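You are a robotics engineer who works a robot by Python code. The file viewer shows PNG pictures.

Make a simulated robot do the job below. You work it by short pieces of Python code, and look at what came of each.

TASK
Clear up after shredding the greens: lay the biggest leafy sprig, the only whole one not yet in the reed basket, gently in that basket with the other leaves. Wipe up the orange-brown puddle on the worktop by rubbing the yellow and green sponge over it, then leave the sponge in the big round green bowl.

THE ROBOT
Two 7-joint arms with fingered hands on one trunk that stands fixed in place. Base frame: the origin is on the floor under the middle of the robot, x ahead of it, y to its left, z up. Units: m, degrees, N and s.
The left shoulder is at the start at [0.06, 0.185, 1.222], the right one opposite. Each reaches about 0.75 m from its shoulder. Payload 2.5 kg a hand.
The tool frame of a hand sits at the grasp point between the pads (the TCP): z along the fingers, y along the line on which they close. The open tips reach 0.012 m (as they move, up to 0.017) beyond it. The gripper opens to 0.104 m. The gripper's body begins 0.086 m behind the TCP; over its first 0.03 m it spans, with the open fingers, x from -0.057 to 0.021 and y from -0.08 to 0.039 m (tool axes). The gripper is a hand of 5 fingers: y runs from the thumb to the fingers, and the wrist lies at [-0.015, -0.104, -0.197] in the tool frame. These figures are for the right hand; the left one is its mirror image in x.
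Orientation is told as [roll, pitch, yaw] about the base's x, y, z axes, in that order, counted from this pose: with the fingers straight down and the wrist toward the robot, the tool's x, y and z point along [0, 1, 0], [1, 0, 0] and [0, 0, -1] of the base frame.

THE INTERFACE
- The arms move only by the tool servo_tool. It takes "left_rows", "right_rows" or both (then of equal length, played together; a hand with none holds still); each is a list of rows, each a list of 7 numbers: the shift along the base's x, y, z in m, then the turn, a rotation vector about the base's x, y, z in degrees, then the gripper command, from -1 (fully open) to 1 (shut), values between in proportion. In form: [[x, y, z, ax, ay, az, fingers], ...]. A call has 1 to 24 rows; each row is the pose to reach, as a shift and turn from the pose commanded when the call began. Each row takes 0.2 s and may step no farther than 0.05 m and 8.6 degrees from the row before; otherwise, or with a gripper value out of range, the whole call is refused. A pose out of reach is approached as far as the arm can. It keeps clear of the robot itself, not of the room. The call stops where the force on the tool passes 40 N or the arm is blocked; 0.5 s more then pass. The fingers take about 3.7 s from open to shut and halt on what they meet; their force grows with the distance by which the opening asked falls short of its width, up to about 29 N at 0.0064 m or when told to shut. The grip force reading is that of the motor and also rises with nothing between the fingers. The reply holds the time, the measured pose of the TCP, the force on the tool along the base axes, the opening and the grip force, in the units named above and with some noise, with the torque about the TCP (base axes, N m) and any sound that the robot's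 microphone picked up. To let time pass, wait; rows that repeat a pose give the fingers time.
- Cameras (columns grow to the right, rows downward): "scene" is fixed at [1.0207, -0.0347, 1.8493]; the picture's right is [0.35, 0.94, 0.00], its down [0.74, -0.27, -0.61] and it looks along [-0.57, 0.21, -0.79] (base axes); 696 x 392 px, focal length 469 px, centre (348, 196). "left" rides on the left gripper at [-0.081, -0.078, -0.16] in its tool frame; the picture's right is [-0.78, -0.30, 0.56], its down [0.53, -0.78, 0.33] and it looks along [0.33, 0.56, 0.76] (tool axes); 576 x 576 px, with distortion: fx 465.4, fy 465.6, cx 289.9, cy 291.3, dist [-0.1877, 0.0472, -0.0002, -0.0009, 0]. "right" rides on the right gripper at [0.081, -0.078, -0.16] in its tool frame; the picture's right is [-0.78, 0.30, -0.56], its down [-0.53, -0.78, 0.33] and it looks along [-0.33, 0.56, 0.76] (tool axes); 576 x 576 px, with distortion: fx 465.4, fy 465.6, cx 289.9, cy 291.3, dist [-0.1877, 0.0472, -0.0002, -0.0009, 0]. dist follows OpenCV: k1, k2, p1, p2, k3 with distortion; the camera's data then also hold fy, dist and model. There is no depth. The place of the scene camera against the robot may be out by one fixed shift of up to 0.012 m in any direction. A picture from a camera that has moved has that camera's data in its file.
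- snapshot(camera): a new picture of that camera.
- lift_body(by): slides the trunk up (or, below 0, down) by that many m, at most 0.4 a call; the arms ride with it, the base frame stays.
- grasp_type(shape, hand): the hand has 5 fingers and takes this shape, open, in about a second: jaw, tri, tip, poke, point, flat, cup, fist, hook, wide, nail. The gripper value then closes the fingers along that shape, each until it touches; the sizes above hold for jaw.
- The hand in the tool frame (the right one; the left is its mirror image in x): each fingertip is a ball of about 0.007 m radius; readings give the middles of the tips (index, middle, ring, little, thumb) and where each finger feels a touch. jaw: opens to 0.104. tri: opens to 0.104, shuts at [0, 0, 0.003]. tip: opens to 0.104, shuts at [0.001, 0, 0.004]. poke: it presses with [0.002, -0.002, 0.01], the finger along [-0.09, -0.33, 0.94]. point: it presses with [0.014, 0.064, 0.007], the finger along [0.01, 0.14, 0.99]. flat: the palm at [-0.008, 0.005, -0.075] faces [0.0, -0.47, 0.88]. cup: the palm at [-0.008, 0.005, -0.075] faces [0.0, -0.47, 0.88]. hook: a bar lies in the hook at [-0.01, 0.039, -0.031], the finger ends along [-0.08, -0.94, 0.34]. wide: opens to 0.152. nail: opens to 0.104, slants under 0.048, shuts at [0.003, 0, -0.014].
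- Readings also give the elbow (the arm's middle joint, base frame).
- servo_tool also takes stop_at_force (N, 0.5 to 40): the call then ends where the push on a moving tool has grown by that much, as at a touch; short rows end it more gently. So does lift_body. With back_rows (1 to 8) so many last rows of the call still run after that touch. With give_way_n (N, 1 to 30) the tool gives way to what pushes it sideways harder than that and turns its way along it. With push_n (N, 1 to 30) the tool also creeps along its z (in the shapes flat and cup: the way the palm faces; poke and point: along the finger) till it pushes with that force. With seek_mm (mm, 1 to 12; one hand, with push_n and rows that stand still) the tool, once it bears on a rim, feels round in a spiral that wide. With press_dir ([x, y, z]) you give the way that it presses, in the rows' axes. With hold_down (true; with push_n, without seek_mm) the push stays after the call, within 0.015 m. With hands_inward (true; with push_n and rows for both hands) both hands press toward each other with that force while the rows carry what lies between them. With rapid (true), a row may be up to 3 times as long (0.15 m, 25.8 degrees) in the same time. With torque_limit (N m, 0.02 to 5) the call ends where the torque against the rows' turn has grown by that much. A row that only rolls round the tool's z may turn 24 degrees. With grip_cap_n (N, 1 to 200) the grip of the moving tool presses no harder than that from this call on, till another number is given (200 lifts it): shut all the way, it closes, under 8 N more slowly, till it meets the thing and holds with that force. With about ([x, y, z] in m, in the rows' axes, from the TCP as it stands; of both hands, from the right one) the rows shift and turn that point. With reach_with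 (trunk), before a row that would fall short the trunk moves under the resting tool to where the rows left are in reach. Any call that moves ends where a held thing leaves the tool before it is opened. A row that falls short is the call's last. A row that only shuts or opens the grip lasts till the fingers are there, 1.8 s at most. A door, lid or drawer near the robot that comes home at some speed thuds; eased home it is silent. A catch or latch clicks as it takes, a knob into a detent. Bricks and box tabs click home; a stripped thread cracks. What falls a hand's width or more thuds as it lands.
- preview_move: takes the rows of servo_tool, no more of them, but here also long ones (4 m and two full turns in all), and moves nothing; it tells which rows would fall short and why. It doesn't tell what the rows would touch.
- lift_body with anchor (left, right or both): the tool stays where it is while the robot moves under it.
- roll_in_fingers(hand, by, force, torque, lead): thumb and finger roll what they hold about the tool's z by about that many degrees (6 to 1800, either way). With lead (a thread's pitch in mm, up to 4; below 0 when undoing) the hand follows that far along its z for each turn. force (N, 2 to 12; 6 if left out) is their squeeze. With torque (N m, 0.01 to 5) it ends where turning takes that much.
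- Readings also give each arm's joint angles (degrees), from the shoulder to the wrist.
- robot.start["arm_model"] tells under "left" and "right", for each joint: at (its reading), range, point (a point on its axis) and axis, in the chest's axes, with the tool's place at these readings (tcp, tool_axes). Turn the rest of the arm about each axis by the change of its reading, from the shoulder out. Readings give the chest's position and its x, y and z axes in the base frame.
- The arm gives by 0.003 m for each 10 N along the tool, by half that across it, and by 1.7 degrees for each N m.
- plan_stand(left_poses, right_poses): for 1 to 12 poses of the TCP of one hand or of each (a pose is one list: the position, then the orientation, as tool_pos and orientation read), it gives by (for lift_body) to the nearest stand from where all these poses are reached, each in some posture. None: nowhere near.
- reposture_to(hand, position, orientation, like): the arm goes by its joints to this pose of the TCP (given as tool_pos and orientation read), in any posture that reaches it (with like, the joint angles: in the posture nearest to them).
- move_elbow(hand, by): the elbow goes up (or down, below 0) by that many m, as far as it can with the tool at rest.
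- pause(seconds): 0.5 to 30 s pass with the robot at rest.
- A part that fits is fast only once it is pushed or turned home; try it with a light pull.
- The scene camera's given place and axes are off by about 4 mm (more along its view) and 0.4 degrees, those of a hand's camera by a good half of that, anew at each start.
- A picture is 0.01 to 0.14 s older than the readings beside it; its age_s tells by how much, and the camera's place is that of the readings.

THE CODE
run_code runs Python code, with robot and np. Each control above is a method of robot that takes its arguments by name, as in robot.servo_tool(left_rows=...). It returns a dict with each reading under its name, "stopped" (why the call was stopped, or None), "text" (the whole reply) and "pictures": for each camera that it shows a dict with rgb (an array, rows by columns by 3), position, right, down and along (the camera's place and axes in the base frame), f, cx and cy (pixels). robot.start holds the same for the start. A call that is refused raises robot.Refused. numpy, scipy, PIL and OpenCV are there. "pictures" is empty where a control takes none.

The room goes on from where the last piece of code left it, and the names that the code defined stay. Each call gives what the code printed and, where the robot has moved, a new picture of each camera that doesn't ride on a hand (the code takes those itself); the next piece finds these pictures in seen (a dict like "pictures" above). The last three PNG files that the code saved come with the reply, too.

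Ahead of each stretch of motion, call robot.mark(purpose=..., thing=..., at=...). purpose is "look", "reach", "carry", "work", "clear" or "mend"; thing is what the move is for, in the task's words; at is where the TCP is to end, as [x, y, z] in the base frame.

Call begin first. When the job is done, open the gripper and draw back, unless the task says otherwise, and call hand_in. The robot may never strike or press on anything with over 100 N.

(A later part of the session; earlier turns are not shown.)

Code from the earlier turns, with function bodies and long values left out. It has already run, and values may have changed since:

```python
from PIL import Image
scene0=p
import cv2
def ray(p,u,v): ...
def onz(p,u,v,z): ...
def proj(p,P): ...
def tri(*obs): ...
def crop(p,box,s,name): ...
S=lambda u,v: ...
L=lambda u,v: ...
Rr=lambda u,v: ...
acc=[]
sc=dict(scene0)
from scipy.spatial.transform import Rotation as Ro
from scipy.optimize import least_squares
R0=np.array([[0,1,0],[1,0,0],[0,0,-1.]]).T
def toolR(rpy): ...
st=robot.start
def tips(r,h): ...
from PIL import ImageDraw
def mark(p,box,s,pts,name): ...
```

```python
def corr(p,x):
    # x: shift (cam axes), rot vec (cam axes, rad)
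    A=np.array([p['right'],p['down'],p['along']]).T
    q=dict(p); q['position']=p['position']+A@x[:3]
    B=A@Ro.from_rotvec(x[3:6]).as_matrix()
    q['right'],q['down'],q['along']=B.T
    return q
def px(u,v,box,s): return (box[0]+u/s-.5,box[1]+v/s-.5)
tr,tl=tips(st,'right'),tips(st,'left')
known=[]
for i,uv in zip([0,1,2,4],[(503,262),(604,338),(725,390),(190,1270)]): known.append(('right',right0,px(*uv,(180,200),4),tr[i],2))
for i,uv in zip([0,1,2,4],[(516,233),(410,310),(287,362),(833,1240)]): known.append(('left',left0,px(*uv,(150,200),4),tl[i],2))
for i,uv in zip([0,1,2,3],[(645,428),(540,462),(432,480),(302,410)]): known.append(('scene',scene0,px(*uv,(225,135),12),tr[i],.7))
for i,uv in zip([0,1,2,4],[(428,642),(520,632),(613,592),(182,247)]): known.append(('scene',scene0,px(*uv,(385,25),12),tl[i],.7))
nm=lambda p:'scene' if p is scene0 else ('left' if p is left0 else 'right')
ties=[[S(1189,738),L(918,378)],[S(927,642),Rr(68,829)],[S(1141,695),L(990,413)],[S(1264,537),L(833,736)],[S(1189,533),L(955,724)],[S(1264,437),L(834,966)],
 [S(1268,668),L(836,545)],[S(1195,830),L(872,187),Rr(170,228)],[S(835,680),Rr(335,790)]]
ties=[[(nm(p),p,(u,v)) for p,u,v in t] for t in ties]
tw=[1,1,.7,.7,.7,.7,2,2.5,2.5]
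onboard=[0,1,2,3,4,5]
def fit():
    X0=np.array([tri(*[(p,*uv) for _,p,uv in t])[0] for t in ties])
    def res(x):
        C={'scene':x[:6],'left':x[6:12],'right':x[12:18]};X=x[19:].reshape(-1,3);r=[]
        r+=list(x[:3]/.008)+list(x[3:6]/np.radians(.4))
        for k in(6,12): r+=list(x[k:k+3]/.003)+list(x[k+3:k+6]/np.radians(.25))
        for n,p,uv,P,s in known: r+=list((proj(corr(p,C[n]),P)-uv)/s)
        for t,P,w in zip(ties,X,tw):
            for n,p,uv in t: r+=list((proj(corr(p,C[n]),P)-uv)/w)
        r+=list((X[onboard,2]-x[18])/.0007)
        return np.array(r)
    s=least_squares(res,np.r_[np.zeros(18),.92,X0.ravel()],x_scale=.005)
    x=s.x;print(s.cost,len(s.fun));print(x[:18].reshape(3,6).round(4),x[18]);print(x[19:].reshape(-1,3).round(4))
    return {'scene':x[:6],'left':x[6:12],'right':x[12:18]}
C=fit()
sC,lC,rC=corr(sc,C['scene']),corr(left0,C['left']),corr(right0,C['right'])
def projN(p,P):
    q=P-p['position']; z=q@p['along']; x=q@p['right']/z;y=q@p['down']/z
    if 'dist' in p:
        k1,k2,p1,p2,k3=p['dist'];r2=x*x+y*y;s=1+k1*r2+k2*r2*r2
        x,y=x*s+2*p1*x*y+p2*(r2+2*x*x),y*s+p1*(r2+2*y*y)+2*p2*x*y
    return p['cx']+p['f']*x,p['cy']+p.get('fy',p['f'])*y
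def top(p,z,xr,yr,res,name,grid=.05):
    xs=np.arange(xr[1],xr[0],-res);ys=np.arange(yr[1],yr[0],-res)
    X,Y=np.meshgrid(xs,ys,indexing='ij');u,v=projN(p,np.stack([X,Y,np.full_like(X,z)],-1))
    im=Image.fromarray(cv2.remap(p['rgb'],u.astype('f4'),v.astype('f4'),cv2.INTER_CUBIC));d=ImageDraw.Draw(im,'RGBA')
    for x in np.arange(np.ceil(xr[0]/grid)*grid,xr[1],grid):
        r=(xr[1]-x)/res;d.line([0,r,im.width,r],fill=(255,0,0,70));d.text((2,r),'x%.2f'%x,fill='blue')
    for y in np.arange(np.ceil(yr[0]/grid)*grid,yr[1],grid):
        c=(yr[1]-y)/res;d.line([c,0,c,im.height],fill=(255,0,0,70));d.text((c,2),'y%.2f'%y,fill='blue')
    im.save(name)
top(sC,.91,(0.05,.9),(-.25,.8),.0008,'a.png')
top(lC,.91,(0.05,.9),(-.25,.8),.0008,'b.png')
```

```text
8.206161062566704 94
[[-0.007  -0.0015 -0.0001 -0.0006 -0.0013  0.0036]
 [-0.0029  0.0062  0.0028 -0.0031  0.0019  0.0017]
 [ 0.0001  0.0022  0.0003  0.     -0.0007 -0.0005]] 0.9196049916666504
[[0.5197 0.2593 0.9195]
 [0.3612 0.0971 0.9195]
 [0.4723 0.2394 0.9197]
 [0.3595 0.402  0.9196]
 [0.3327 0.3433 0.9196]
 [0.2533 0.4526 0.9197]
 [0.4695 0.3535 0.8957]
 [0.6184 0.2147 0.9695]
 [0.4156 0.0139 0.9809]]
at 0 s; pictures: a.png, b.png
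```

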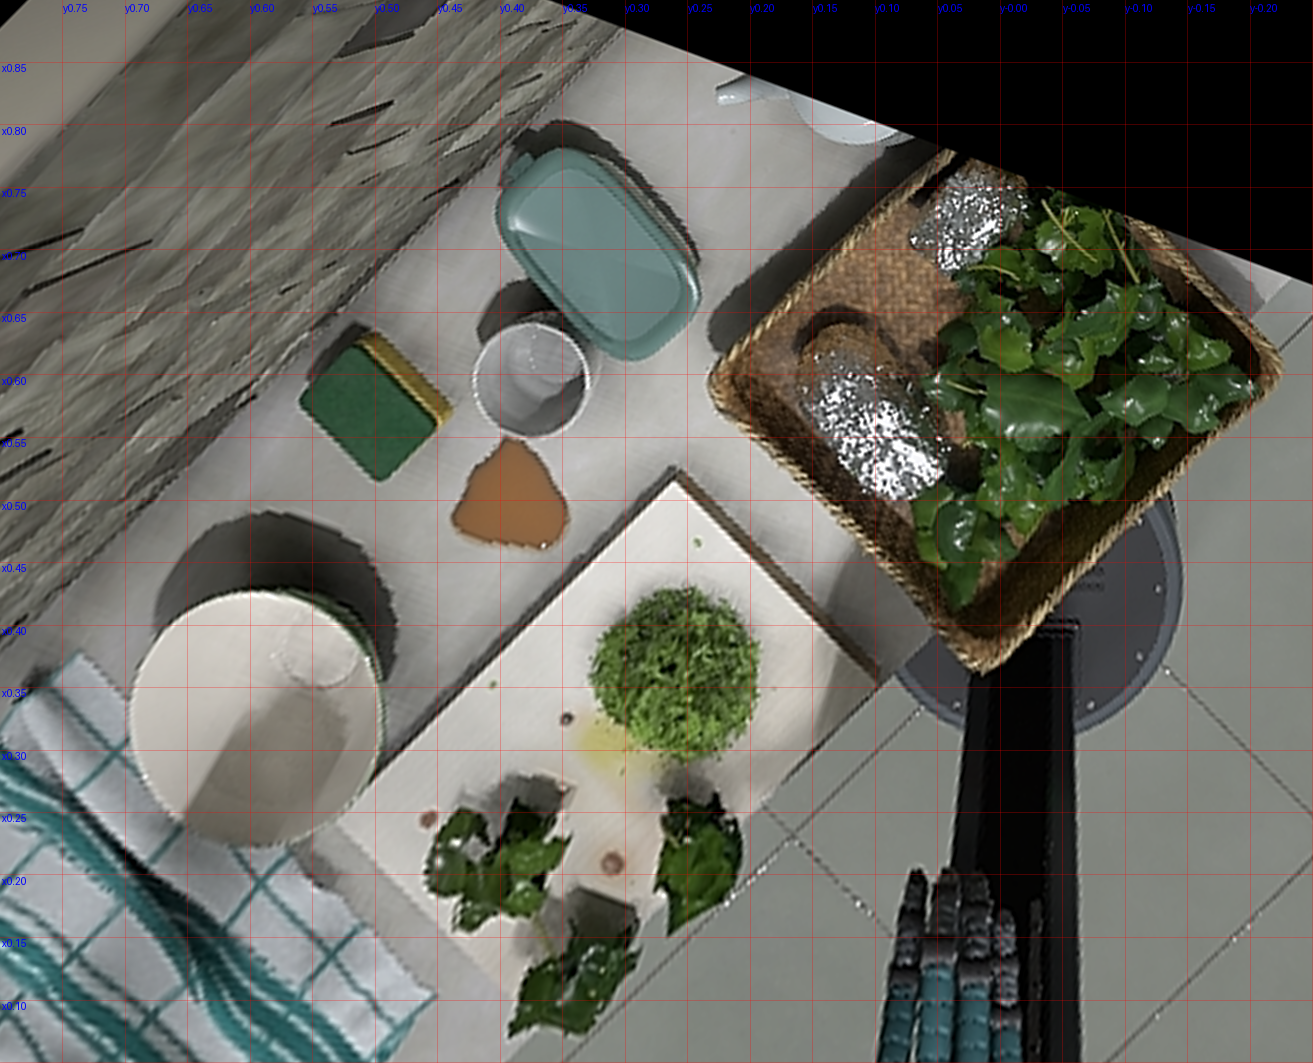

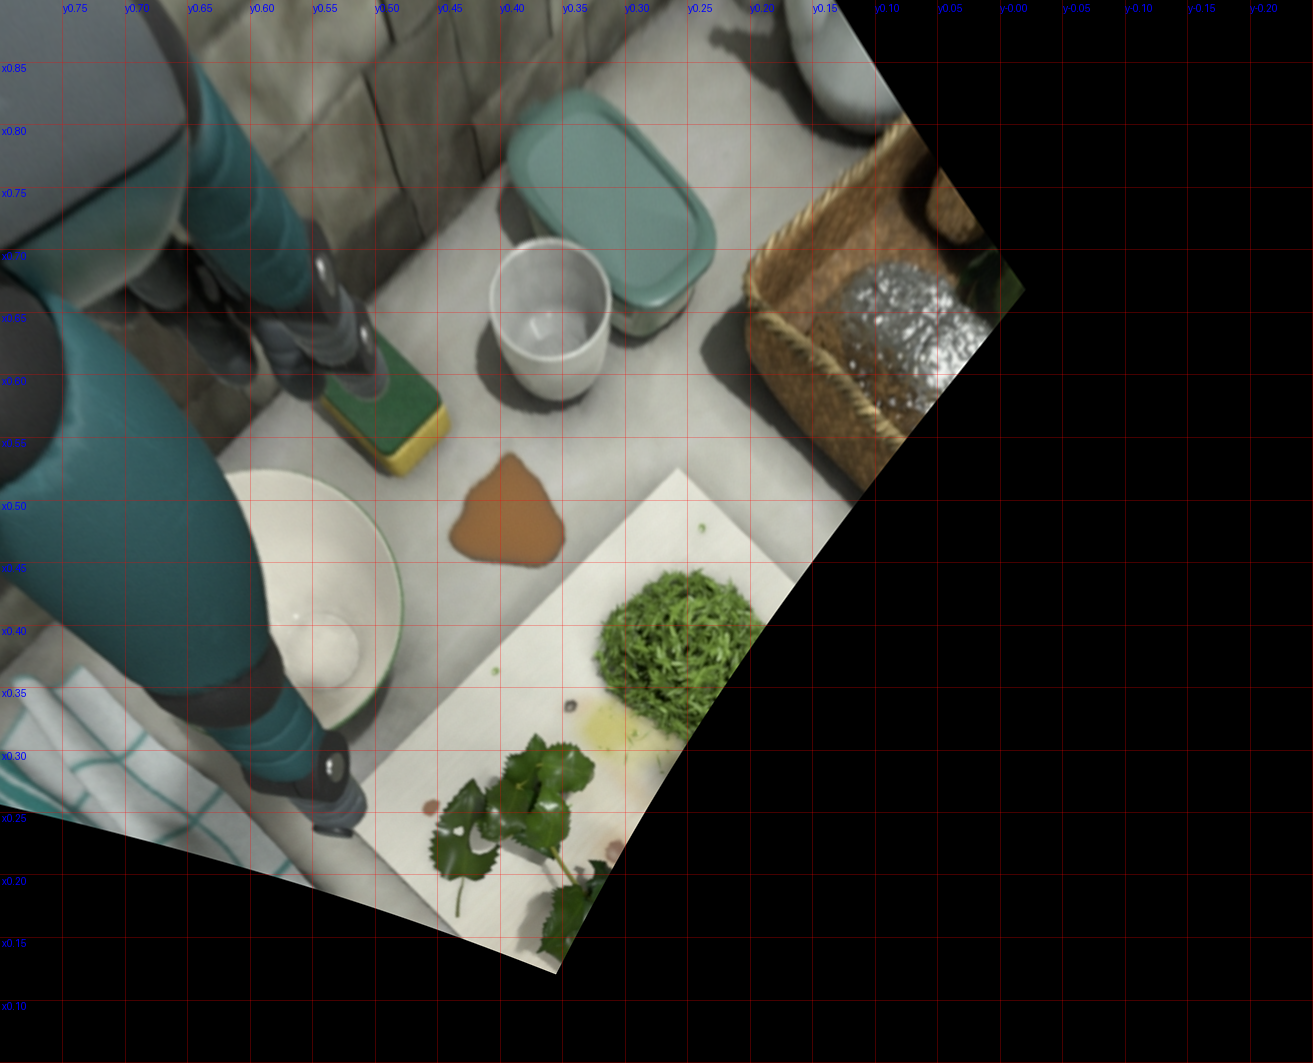

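```python
def plane(p,a,b):
    o,d1=ray(p,*a);_,d2=ray(p,*b);n=np.cross(d1,d2);return o,n/np.linalg.norm(n)
def hit(p,uv,pl):
    o,d=ray(p,*uv);return o+d*((pl[0]-o)@pl[1])/(d@pl[1])
pl=plane(sC,px(572,340,(315,95),10),px(670,395,(315,95),10))
for uv in [(715,612),(925,730)]: print('stem',hit(lC,px(*uv,(400,370),6),pl).round(4))
print('A tip',tri((sC,*px(607,160,(315,95),10)),(lC,*px(905,1162,(400,370),6))))
print('A tip2',tri((sC,*px(577,420,(315,95),10)),(lC,*px(920,585,(400,370),6))))
print('B tip',tri((sC,*px(857,618,(315,95),10)),(lC,*px(385,145,(400,370),6))))
acc=[robot.snapshot(camera='left')['pictures']['left']['rgb'].astype(float) for i in range(5)]
lC['rgb']=np.mean(acc,0).astype(np.uint8)
crop(sC,(410,190,550,300),9,'a.png')
crop(lC,(230,120,440,330),6,'b.png')
crop(sC,(425,110,555,210),9,'c.png')
```

```text
stem [0.2193 0.3528 0.9631]
stem [0.1931 0.3346 0.9661]
A tip (array([0.1469, 0.3591, 0.9861]), [0.0006, 0.0006])
A tip2 (array([0.2102, 0.3259, 0.9586]), [0.0008, 0.0008])
B tip (array([0.3014, 0.3649, 0.9592]), [0.0003, 0.0003])
at 0 s; pictures: a.png, b.png, c.png
```

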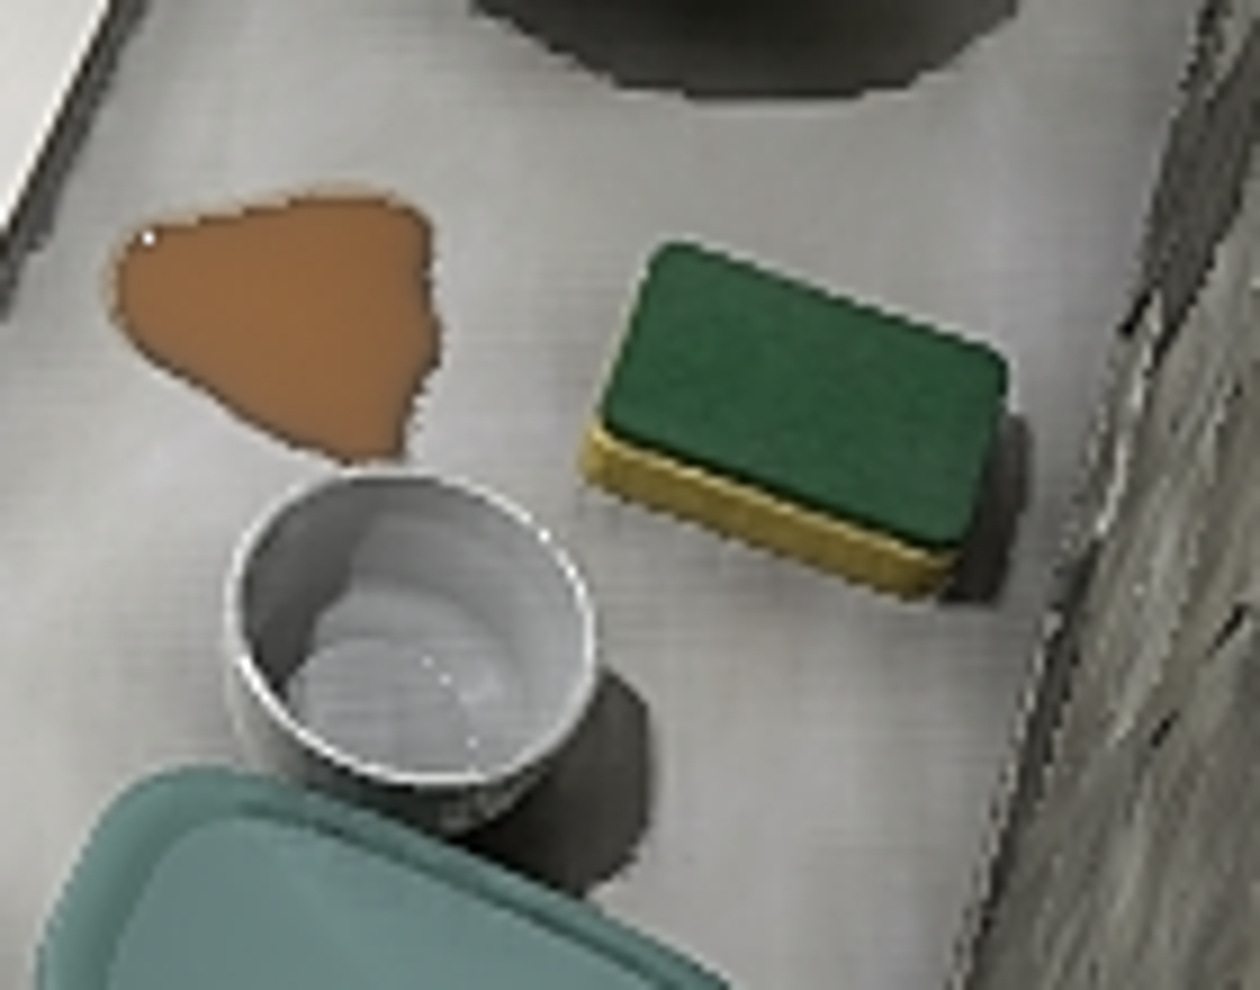

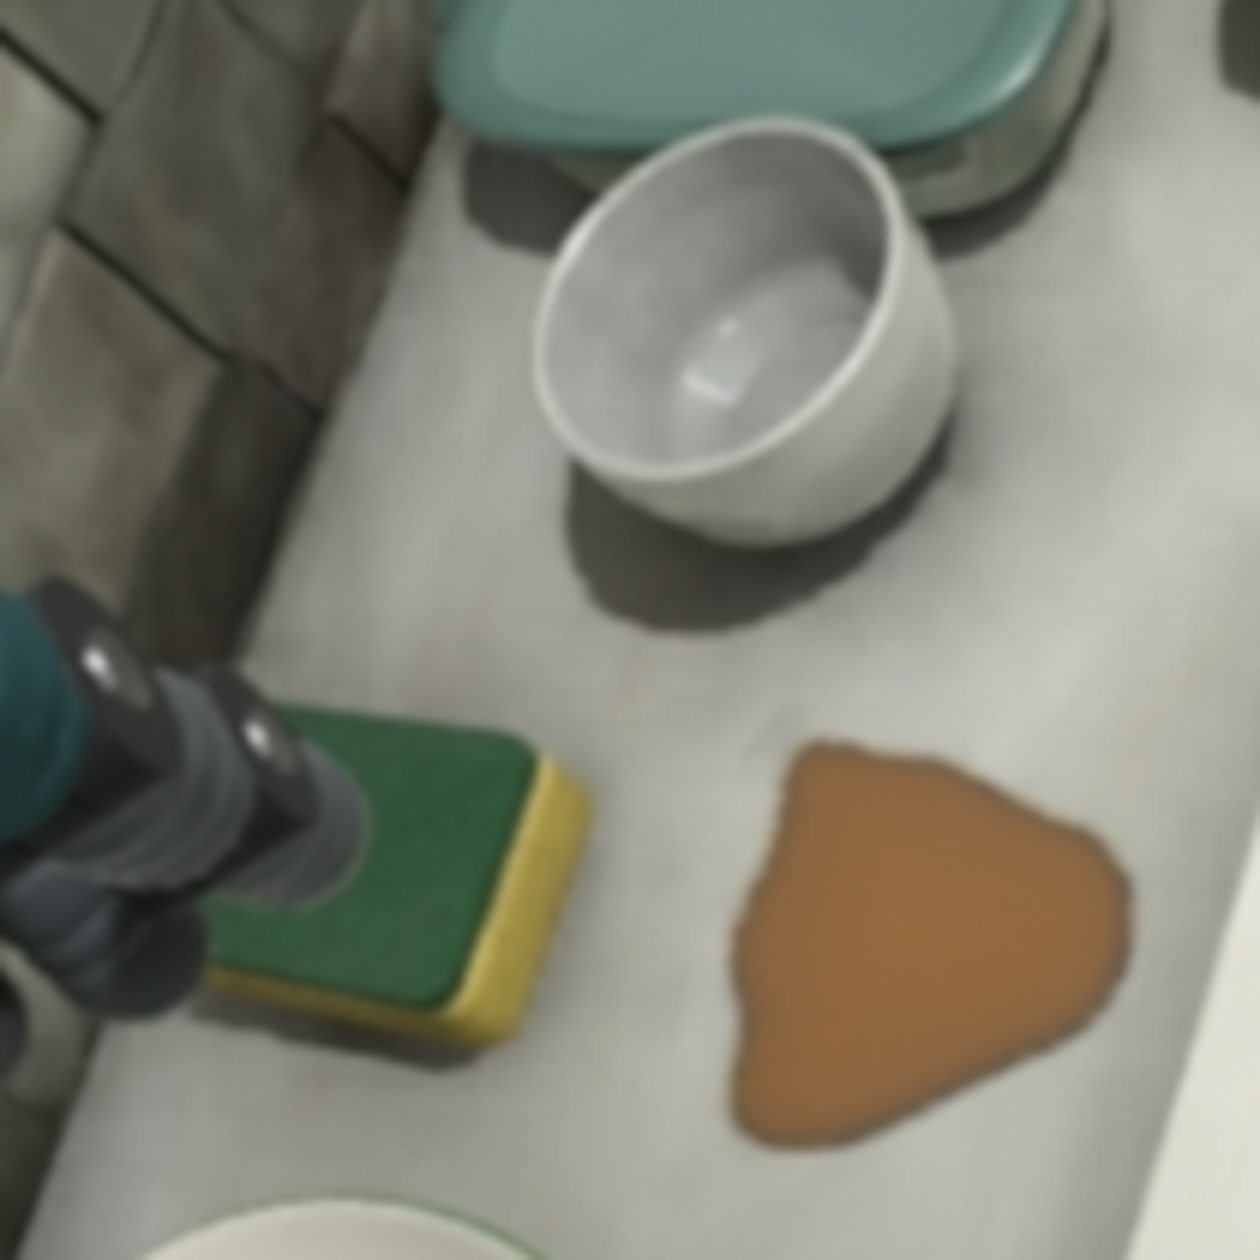

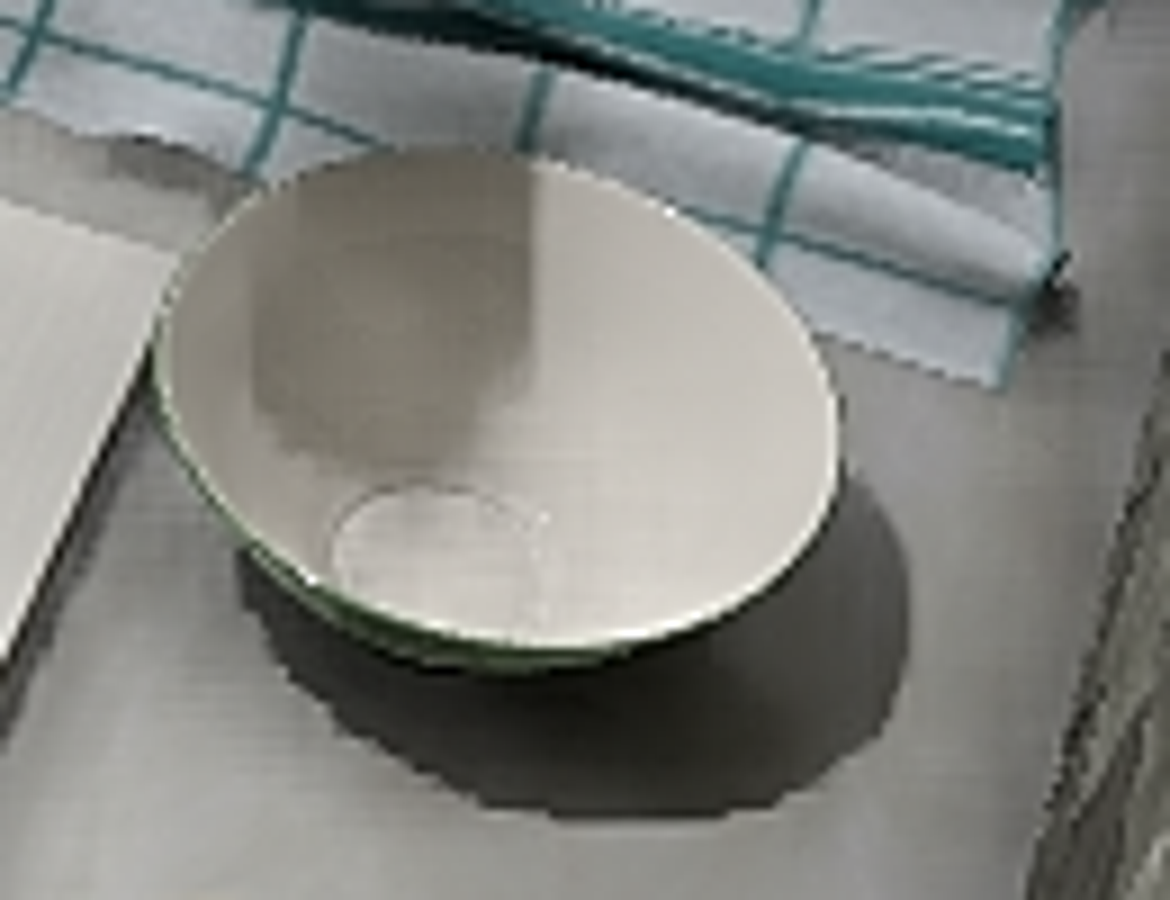

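```python
sa=lambda u,v:px(u,v,(410,190),9); lb=lambda u,v:px(u,v,(230,120),6); s3=lambda u,v:px(u,v,(425,110),9)
def circ(obs,x0):
    def res(x): return [np.linalg.norm(onz(p,*uv,x[2])[:2]-x[:2])-x[3] for p,uv in obs]
    s=least_squares(res,x0);return s.x.round(4),np.abs(s.fun).max().round(4)
cup=circ([(sC,sa(*a)) for a in [(232,610),(280,505),(385,470),(543,535),(593,645),(540,750),(435,780),(300,725)]]+[(lC,lb(*a)) for a in [(540,350),(600,210),(780,122),(897,230),(840,380),(660,472)]],[.6,.36,.95,.04]);print('cup',cup)
bowl=circ([(sC,s3(*a)) for a in [(158,350),(240,205),(450,145),(670,210),(838,430),(750,590),(545,648),(312,582)]]+[(lC,px(*a,(150,200),4)) for a in [(345,580),(550,478),(720,560),(805,790),(740,1025)]],[.38,.55,.98,.1]);print('bowl',bowl)
print('bowl floor',circ([(sC,s3(*a)) for a in [(332,550),(425,483),(538,570),(365,497),(500,508)]]+[(lC,px(*a,(150,200),4)) for a in [(645,750),(730,850),(655,952),(567,850)]],[.38,.55,.91,.03]))
print('sponge c1',tri((sC,*sa(660,232)),(lC,*lb(432,1003))),'c2',tri((sC,*sa(600,420)),(lC,*lb(532,735))))
print('puddle',tri((sC,*sa(395,458)),(lC,*lb(812,748))),tri((sC,*sa(420,208)),(lC,*lb(752,1135))),tri((sC,*sa(112,285)),(lC,*lb(1130,930))))
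sp=np.array([onz(sC,*sa(*a),.93) for a in [(660,232),(600,420),(965,548),(1015,355)]]);print(sp.round(4),sp.mean(0))
UV=lambda P:np.array([(P[0]+P[1]),(P[1]-P[0])])/2**.5
print('sponge uv',[UV(a).round(4) for a in sp])
print('wall',[UV(onz(sC,*sa(*a),.9)).round(3) for a in [(945,985),(1055,590),(1150,280),(1205,10)]],[UV(onz(lC,*lb(*a),.9)).round(3) for a in [(440,120),(320,430),(235,650),(20,1250)]])
print('board edge',[UV(onz(lC,*a,.92)).round(3) for a in [(459,189),(367,485)]])
pud=np.array([onz(lC,*lb(*a),.9) for a in [(812,745),(935,762),(1090,835),(1132,920),(1090,1020),(850,1142),(770,1145),(733,1100),(735,950),(785,800)]])
print('puddle uv',[UV(a).round(3) for a in pud]);print('cup uv',UV(cup[0]),'bowl uv',UV(bowl[0]))
cmd={h:(np.array(st[h+'_tool_pos']),toolR([0,0,0])) for h in['left','right']}
def mkrows(h,poses,g):
    p0,Rc=cmd[h]
    gs=g if hasattr(g,'__len__') else [g]*len(poses)
    return [[*map(float,np.array(p)-p0),*map(float,Ro.from_matrix(R@Rc.T).as_rotvec(degrees=True)),float(gg)] for (p,R),gg in zip(poses,gs)]
def ease(n,a=.25):
    t=np.arange(1,n+1)/n;v=1/(1-a)
    return np.where(t<a,v*t*t/(2*a),np.where(t>1-a,1-v*(1-t)**2/(2*a),v*(t-a/2)))
def path(h,ctrl,R1,n,a=.25,start=None):
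    from math import comb
    p0,Rc=start or cmd[h];P=np.array([p0]+[np.array(c,float) for c in ctrl]);k=len(P)-1
    rv=Ro.from_matrix(R1@Rc.T).as_rotvec()
    tt=np.linspace(0,1,400);B=sum(comb(k,i)*((1-tt)**(k-i)*tt**i)[:,None]*P[i] for i in range(k+1))
    s=np.r_[0,np.cumsum(np.linalg.norm(np.diff(B,axis=0),axis=1))];s=s/s[-1] if s[-1]>1e-9 else tt
    return [(np.array([np.interp(e,s,B[:,j]) for j in range(3)]),Ro.from_rotvec(rv*e).as_matrix()@Rc) for e in ease(n,a)]
pl_=path('left',[[.50,.44,1.17]],toolR([0,0,-45]),20)
pr_=path('right',[[.33,.1,1.19],[.245,.26,1.09]],toolR([0,0,115]),20)
print(robot.preview_move(left_rows=mkrows('left',pl_,-1),right_rows=mkrows('right',pr_,-1))['text'])
print(robot.preview_move(left_rows=mkrows('left',pl_+pl_[-1:]*2,-1),right_rows=mkrows('right',pr_+[([.206,.344,1.04],toolR([0,0,125])),([.206,.344,.96],toolR([0,0,125]))],-1)))
print(robot.plan_stand(left_poses=[[.575,.49,.92,0,0,-45],[.49,.39,.92,0,0,-45],[.38,.545,.95,0,0,-45]],right_poses=[[.206,.344,.96,0,0,125],[.57,-.02,1.02,0,0,45]]))
```

```text
cup (array([0.6157, 0.3549, 0.9564, 0.0429]), np.float64(0.0012))
bowl (array([0.3795, 0.5444, 0.9851, 0.0935]), np.float64(0.0018))
bowl floor (array([0.3787, 0.5433, 0.9096, 0.0298]), np.float64(0.0026))
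sponge c1 (array([0.5226, 0.4844, 0.9316]), [0.0, 0.0]) c2 (array([0.568 , 0.4404, 0.9295]), [0.0003, 0.0003])
puddle (array([0.545 , 0.396 , 0.9002]), [0.0031, 0.0031]) (array([0.4738, 0.4443, 0.8973]), [0.0015, 0.0015]) (array([0.4665, 0.3548, 0.8962]), [0.0003, 0.0003])
[[0.5218 0.4853 0.93  ]
 [0.5682 0.4404 0.93  ]
 [0.6341 0.5073 0.93  ]
 [0.5885 0.5517 0.93  ]] [0.5781519  0.49617928 0.93      ]
sponge uv [array([ 0.7121, -0.0258]), array([ 0.7132, -0.0904]), array([ 0.8071, -0.0896]), array([ 0.8063, -0.026 ])]
wall [array([ 0.833, -0.193]), array([ 0.835, -0.071]), array([0.838, 0.037]), array([0.835, 0.138])] [array([ 0.835, -0.271]), array([ 0.835, -0.176]), array([ 0.835, -0.113]), array([0.831, 0.048])]
board edge [array([ 0.55 , -0.183]), array([0.549, 0.164])]
puddle uv [array([ 0.663, -0.107]), array([ 0.632, -0.107]), array([ 0.593, -0.096]), array([ 0.579, -0.08 ]), array([ 0.581, -0.058]), array([ 0.624, -0.024]), array([ 0.641, -0.02 ]), array([ 0.653, -0.027]), array([ 0.665, -0.059]), array([ 0.665, -0.094])]
cup uv [ 0.68631784 -0.18441345] bowl uv [0.65329596 0.11660191]
right hand would fall short: row 16, 17, 18, 19, 20 (row 16: joint 7 at its end (1 is at the shoulder); short by 0.018 m and 8.0 degrees; another posture of the arm reaches the last pose; with reach_with the robot looks for a place from which the rows are in reach)
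left fingertips at the last pose, as now bent (base frame): [[0.537, 0.393, 1.168], [0.55, 0.404, 1.167], [0.562, 0.415, 1.171], [0.571, 0.428, 1.19], [0.458, 0.48, 1.169]]
right fingertips at the last pose, as now bent (base frame): [[0.214, 0.309, 1.087], [0.229, 0.318, 1.086], [0.245, 0.325, 1.09], [0.259, 0.329, 1.109], [0.269, 0.206, 1.088]]
{'stopped': None, 'text': 'right hand would fall short: row 16, 17, 18, 19, 20, 21, 22 (row 16: joint 7 at its end (1 is at the shoulder); short by 0.018 m and 8.0 degrees; no clear posture reaches the last pose from here; with reach_with the robot looks for a place from which the rows are in reach)\nleft fingertips at the last pose, as now bent (base frame): [[0.537, 0.393, 1.168], [0.55, 0.404, 1.167], [0.562, 0.415, 1.171], [0.571, 0.428, 1.19], [0.458, 0.48, 1.169]]\nright fingertips at the last pose, as now bent (base frame): [[0.167, 0.387, 0.957], [0.18, 0.398, 0.956], [0.194, 0.408, 0.96], [0.208, 0.415, 0.979], [0.239, 0.295, 0.958]]', 'right hand would fall short': 'row 16, 17, 18, 19, 20, 21, 22 (row 16: joint 7 at its end (1 is at the shoulder); short by 0.018 m and 8.0 degrees; no clear posture reaches the last pose from here; with reach_with the robot looks for a place from which the rows are in reach)', 'left fingertips at the last pose, as now bent (base frame)': [[0.537, 0.393, 1.168], [0.55, 0.404, 1.167], [0.562, 0.415, 1.171], [0.571, 0.428, 1.19], [0.458, 0.48, 1.169]], 'right fingertips at the last pose, as now bent (base frame)': [[0.167, 0.387, 0.957], [0.18, 0.398, 0.956], [0.194, 0.408, 0.96], [0.208, 0.415, 0.979], [0.239, 0.295, 0.958]], 'pictures': {}}
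{'stopped': None, 'text': 'by: None', 'by': None, 'pictures': {}}
at 0 s; pictures: scene
```

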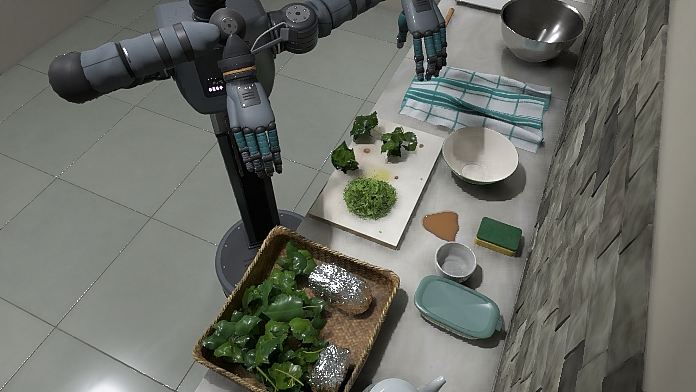

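```python
for h,P in [('left',[.206,.344,.96,0,0,-55]),('left',[.575,.49,.92,0,0,-45]),('left',[.49,.39,.92,0,0,-45]),('left',[.38,.545,.95,0,0,-45]),('left',[.57,-.0,1.02,0,0,-55]),
            ('right',[.206,.344,.96,0,0,125]),('right',[.206,.344,.96,0,0,100]),('right',[.57,-.02,1.02,0,0,45])]:
    print(h,P,robot.plan_stand(**{h+'_poses':[P]})['by'])
def pv(h,L):
    r=robot.preview_move(**{h+'_rows':mkrows(h,[(P[:3],toolR(P[3:])) for P in L],-1)});print(r['text'])
pv('left',[[.24,.35,1.1,0,0,-55],[.206,.344,1.04,0,0,-55],[.206,.344,.96,0,0,-55],[.206,.344,1.06,0,0,-55],[.4,.2,1.12,0,0,-55],[.57,0,1.1,0,0,-55],[.57,0,1.0,0,0,-55]])
AM=st['arm_model']
def fk(h,q,chest=None):
    m=AM[h];c=np.array(chest if chest is not None else st['chest position'])
    R=np.eye(3);t=np.zeros(3);pts=[]
    for i in range(7):
        p=np.array(m['point'][i]);pts.append(R@p+t+c)
        Ri=Ro.from_rotvec(np.array(m['axis'][i])*np.radians(q[i]-m['at'][i])).as_matrix()
        t=R@(p-Ri@p)+t;R=R@Ri
    return R@np.array(m['tcp'])+t+c,R@np.array(m['tool_axes']).T,np.array(pts)
def ik(h,p,R,q0,chest=None):
    lo,hi=np.array(AM[h]['range']).T
    def res(q):
        a,B,_=fk(h,q,chest);return np.r_[(a-p)*1000,Ro.from_matrix(B@R.T).as_rotvec(degrees=True)*3,(q-q0)*.02]
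    s=least_squares(res,np.clip(q0,lo+.1,hi-.1),bounds=(lo,hi));return s.x,np.abs(s.fun[:6]).max()
q=np.array(st['left_joint angles'])
for P in [[.24,.35,1.1,0,0,-55],[.206,.344,1.04,0,0,-55],[.206,.344,.96,0,0,-55],[.4,.2,1.12,0,0,-55],[.57,0,1.1,0,0,-55],[.57,0,1.0,0,0,-55],[.55,.3,1.1,0,0,-45],[.57,.49,.92,0,0,-45],[.49,.39,.92,0,0,-45],[.38,.545,.95,0,0,-45]]:
    q,e=ik('left',np.array(P[:3]),toolR(P[3:]),q);pts=fk('left',q)[2];print(P,q.round(),round(e,2),pts[3].round(3),pts[5].round(3))
```

```text
left [0.206, 0.344, 0.96, 0, 0, -55] 0.0
left [0.575, 0.49, 0.92, 0, 0, -45] None
left [0.49, 0.39, 0.92, 0, 0, -45] -0.1
left [0.38, 0.545, 0.95, 0, 0, -45] None
left [0.57, -0.0, 1.02, 0, 0, -55] 0.0
right [0.206, 0.344, 0.96, 0, 0, 125] None
right [0.206, 0.344, 0.96, 0, 0, 100] None
right [0.57, -0.02, 1.02, 0, 0, 45] 0.0
every row is in reach
left fingertips at the last pose, as now bent (base frame): [[0.598, -0.053, 0.998], [0.613, -0.044, 0.997], [0.627, -0.035, 1.001], [0.638, -0.024, 1.02], [0.536, 0.046, 0.999]]
[0.24, 0.35, 1.1, 0, 0, -55] [ 89. 119. -72. 119. 128. -82. -52.] 0.01 [-0.054  0.43   1.23 ] [0.192 0.444 1.297]
[0.206, 0.344, 1.04, 0, 0, -55] [ 90. 129. -87. 127. 124. -74. -61.] 0.0 [-0.095  0.407  1.223] [0.158 0.438 1.237]
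[0.206, 0.344, 0.96, 0, 0, -55] [  90.  127. -106.  125.  117.  -60.  -70.] 0.0 [-0.089  0.411  1.217] [0.158 0.438 1.157]
[0.4, 0.2, 1.12, 0, 0, -55] [112.  74. -94. 112. 112. -67. -16.] 0.01 [0.15  0.438 1.257] [0.352 0.294 1.317]
[0.57, 0, 1.1, 0, 0, -55] [102.  18. -95.  59. 110. -59. -16.] 0.02 [0.319 0.247 1.274] [0.522 0.094 1.297]
[0.57, 0, 1.0, 0, 0, -55] [ 91.  18. -99.  61. 105. -47. -17.] 0.0 [0.323 0.251 1.226] [0.522 0.094 1.197]
[0.55, 0.3, 1.1, 0, 0, -45] [100.  53. -91.  59. 116. -71. -41.] 0.01 [0.235 0.389 1.255] [0.487 0.384 1.297]
[0.57, 0.49, 0.92, 0, 0, -45] [ 74.  44. -75.   9. 122. -64. -91.] 23.23 [0.262 0.358 1.171] [0.453 0.521 1.122]
[0.49, 0.39, 0.92, 0, 0, -45] [ 68.  65. -80.  58. 122. -57. -67.] 0.01 [0.184 0.421 1.177] [0.427 0.474 1.117]
[0.38, 0.545, 0.95, 0, 0, -45] [ 67.  72. -75.  28. 131. -83. -96.] 0.03 [0.154 0.437 1.188] [0.317 0.629 1.147]
at 0 s; pictures: scene
```

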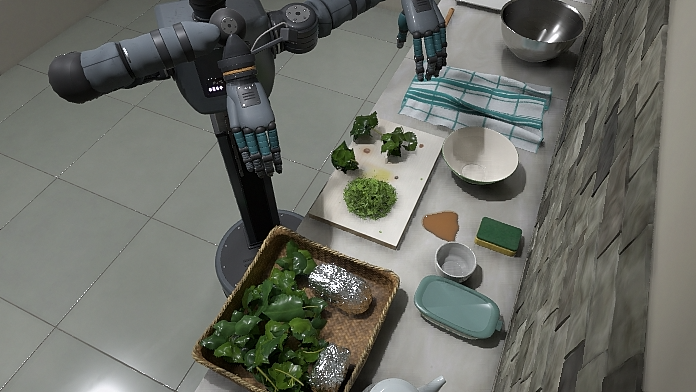

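```python
def go(poses_l=None,gl=-1,poses_r=None,gr=-1,**kw):
    a={}
    if poses_l: a['left_rows']=mkrows('left',poses_l,gl)
    if poses_r: a['right_rows']=mkrows('right',poses_r,gr)
    r=robot.servo_tool(**a,**kw)
    for h,ps in(('left',poses_l),('right',poses_r)):
        if ps:
            if r['stopped'] or 'push_n' in kw: cmd[h]=(np.array(r[h+'_tool_pos']),toolR(r[h+'_orientation']))
            else: cmd[h]=(np.array(ps[-1][0]),ps[-1][1])
    print('\n'.join(l for l in r['text'].split('\n') if poses_r or not l.startswith('right_')))
    return r
def snap(c,n=3):
    ps=[robot.snapshot(camera=c)['pictures'][c] for i in range(n)]
    p=dict(ps[-1]);p['rgb']=np.mean([q['rgb'].astype(float) for q in ps],0).astype(np.uint8)
    for k in['position','right','down','along']: p[k]=np.mean([q[k] for q in ps],0)
    q=corr(p,C[c]);q['raw']=p;return q
pl_=path('left',[[.215,.348,1.19],[.206,.344,1.08]],toolR([0,0,-55]),11)
pr_=path('right',[[.33,-.18,1.194]],toolR([0,0,0]),11)
t=robot.preview_move(left_rows=mkrows('left',pl_,-1),right_rows=mkrows('right',pr_,-1))['text'];print(t)
if 'every row' in t:
    robot.mark(purpose='reach',thing='the biggest leafy sprig',at=[.206,.344,1.08])
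    r=go(pl_,-1,pr_,-1)
    l1=snap('left');crop(l1,(0,0,576,576),2,'a.png')
```

```text
every row is in reach
left fingertips at the last pose, as now bent (base frame): [[0.234, 0.291, 1.078], [0.249, 0.3, 1.077], [0.263, 0.309, 1.081], [0.274, 0.32, 1.1], [0.172, 0.39, 1.079]]
right fingertips at the last pose, as now bent (base frame): [[0.387, -0.175, 1.191], [0.388, -0.192, 1.19], [0.388, -0.209, 1.194], [0.386, -0.224, 1.213], [0.27, -0.181, 1.192]]
clock: 3.4
left_tool_pos: [0.206, 0.3411, 1.0816]
left_orientation: [-0.2, -0.2, -54.8]
left_ft_force: [-0.5, -0.7, 0.8]
left_torque: [-0.02, 0.0, -0.01]
left_gripper_width: 0.1038
left_grip_force: 0.1
left_shape: jaw
left_fingertips: [[-0.0064, 0.0576, 0.0031], [0.0109, 0.0599, 0.004], [0.0273, 0.0596, 0.0005], [0.0432, 0.0571, -0.0193], [0.0005, -0.0584, 0.0024]]
left_joint angles: [98.2, 127.4, -79.7, 126.1, 126.2, -84.3, -52.8]
left_elbow: [-0.0871, 0.4098, 1.2045]
right_tool_pos: [0.3287, -0.1805, 1.1933]
right_orientation: [-0.1, 0.1, 0.0]
right_ft_force: [0.5, -0.7, 0.0]
right_torque: [0.05, 0.0, 0.02]
right_gripper_width: 0.1036
right_grip_force: 0.0
right_shape: jaw
right_fingertips: [[0.006, 0.0585, 0.0032], [-0.011, 0.059, 0.0037], [-0.0281, 0.0599, -0.0002], [-0.0433, 0.0566, -0.0184], [-0.0001, -0.0588, 0.0022]]
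right_joint angles: [122.2, 66.2, -74.5, 135.8, -83.4, 99.2, -110.2]
right_elbow: [0.165, -0.4209, 1.2927]
left joints allow a turn about the tool's z of: [80.0, -40.0]
right joints allow a turn about the tool's z of: [280.0, -50.0]
trunk travel left (down, up): [-0.777, 0.073]
chest position: [0.0019, 0.0009, 1.2208]
chest axes: [[1.0, 0.0, -0.0012], [0.0, 1.0, -0.0006], [0.0012, 0.0006, 1.0]]
at 3 s; pictures: scene, a.png
```

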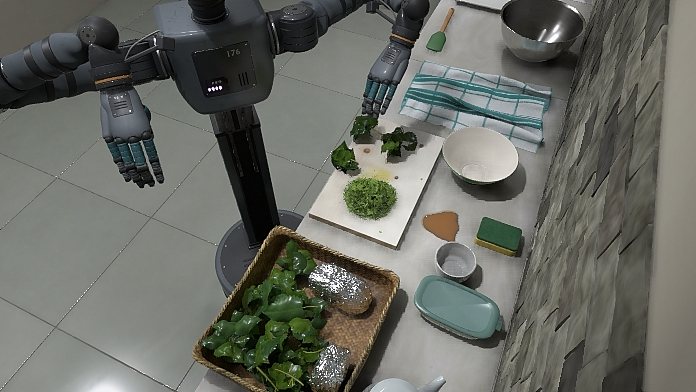

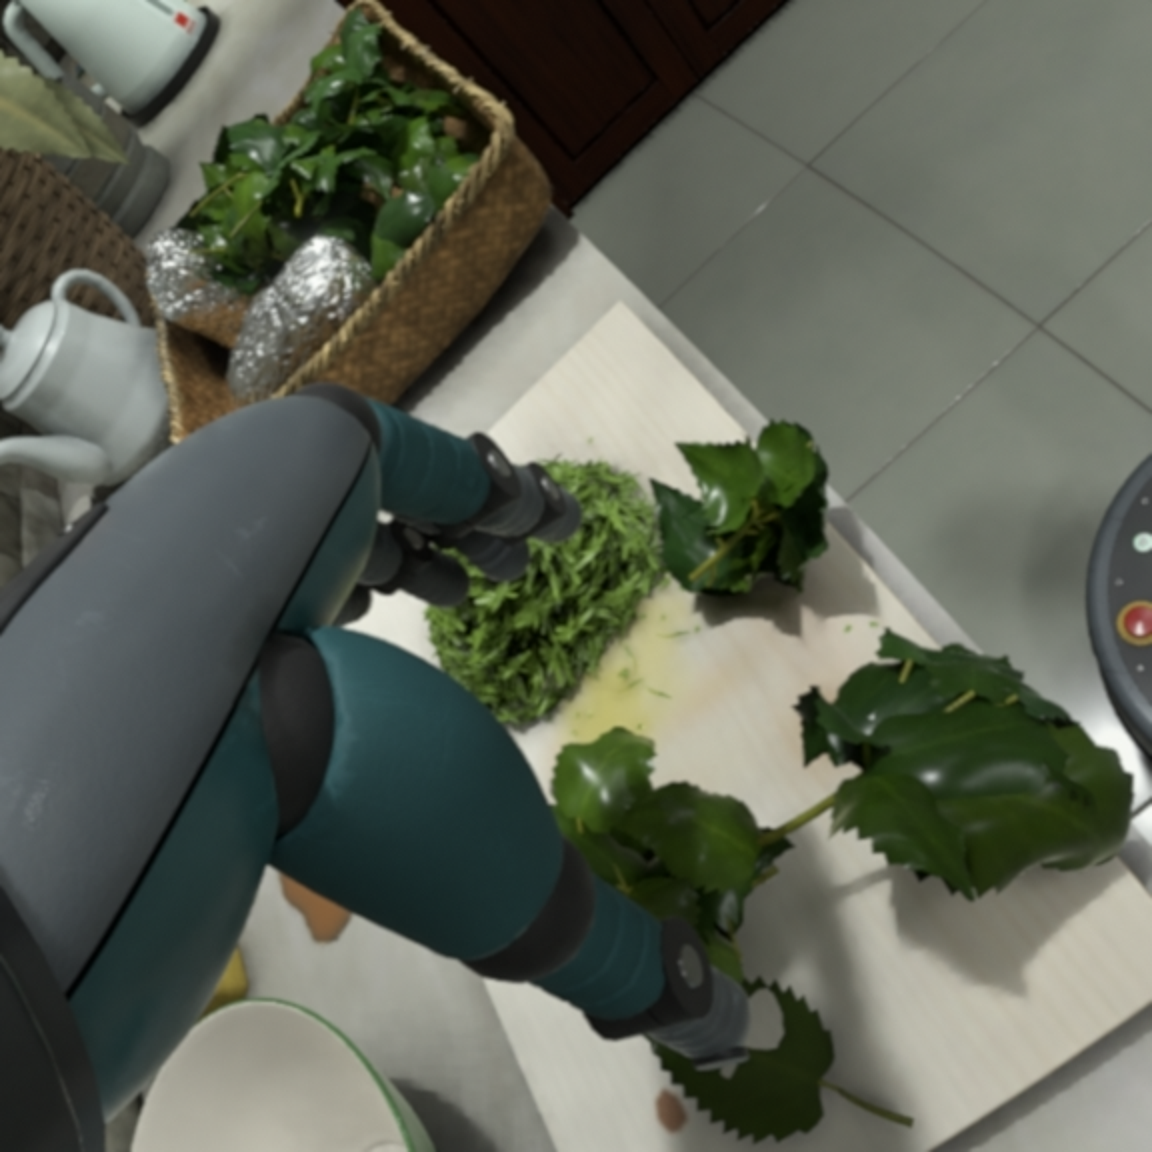

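```python
l1=snap('left',8)
def enh(p,g=.6):
    q=dict(p);a=(p['rgb']/255.)**g;b=cv2.GaussianBlur(a,(0,0),1.2);q['rgb']=(np.clip(a+1.2*(a-b),0,1)*255).astype(np.uint8);return q
crop(enh(l1),(265,290,576,520),5,'a.png')
crop(enh(l1),(310,195,440,320),8,'b.png')
s1=snap('scene',8)
crop(enh(s1),(315,95,445,195),10,'c.png')
for P in [[0.2193,0.3528,0.9631],[0.1931,0.3346,0.9661],[0.2533,0.4526,0.9197],[0.3612,0.0971,0.9195]]: print((proj(l1,P)+.5)*2)
```

```text
[768.81118205 843.17659945]
[854.6359141  794.69113908]
[ 678.04078324 1113.58405898]
[621.97520869 296.80357324]
at 3 s; pictures: a.png, b.png, c.png
```

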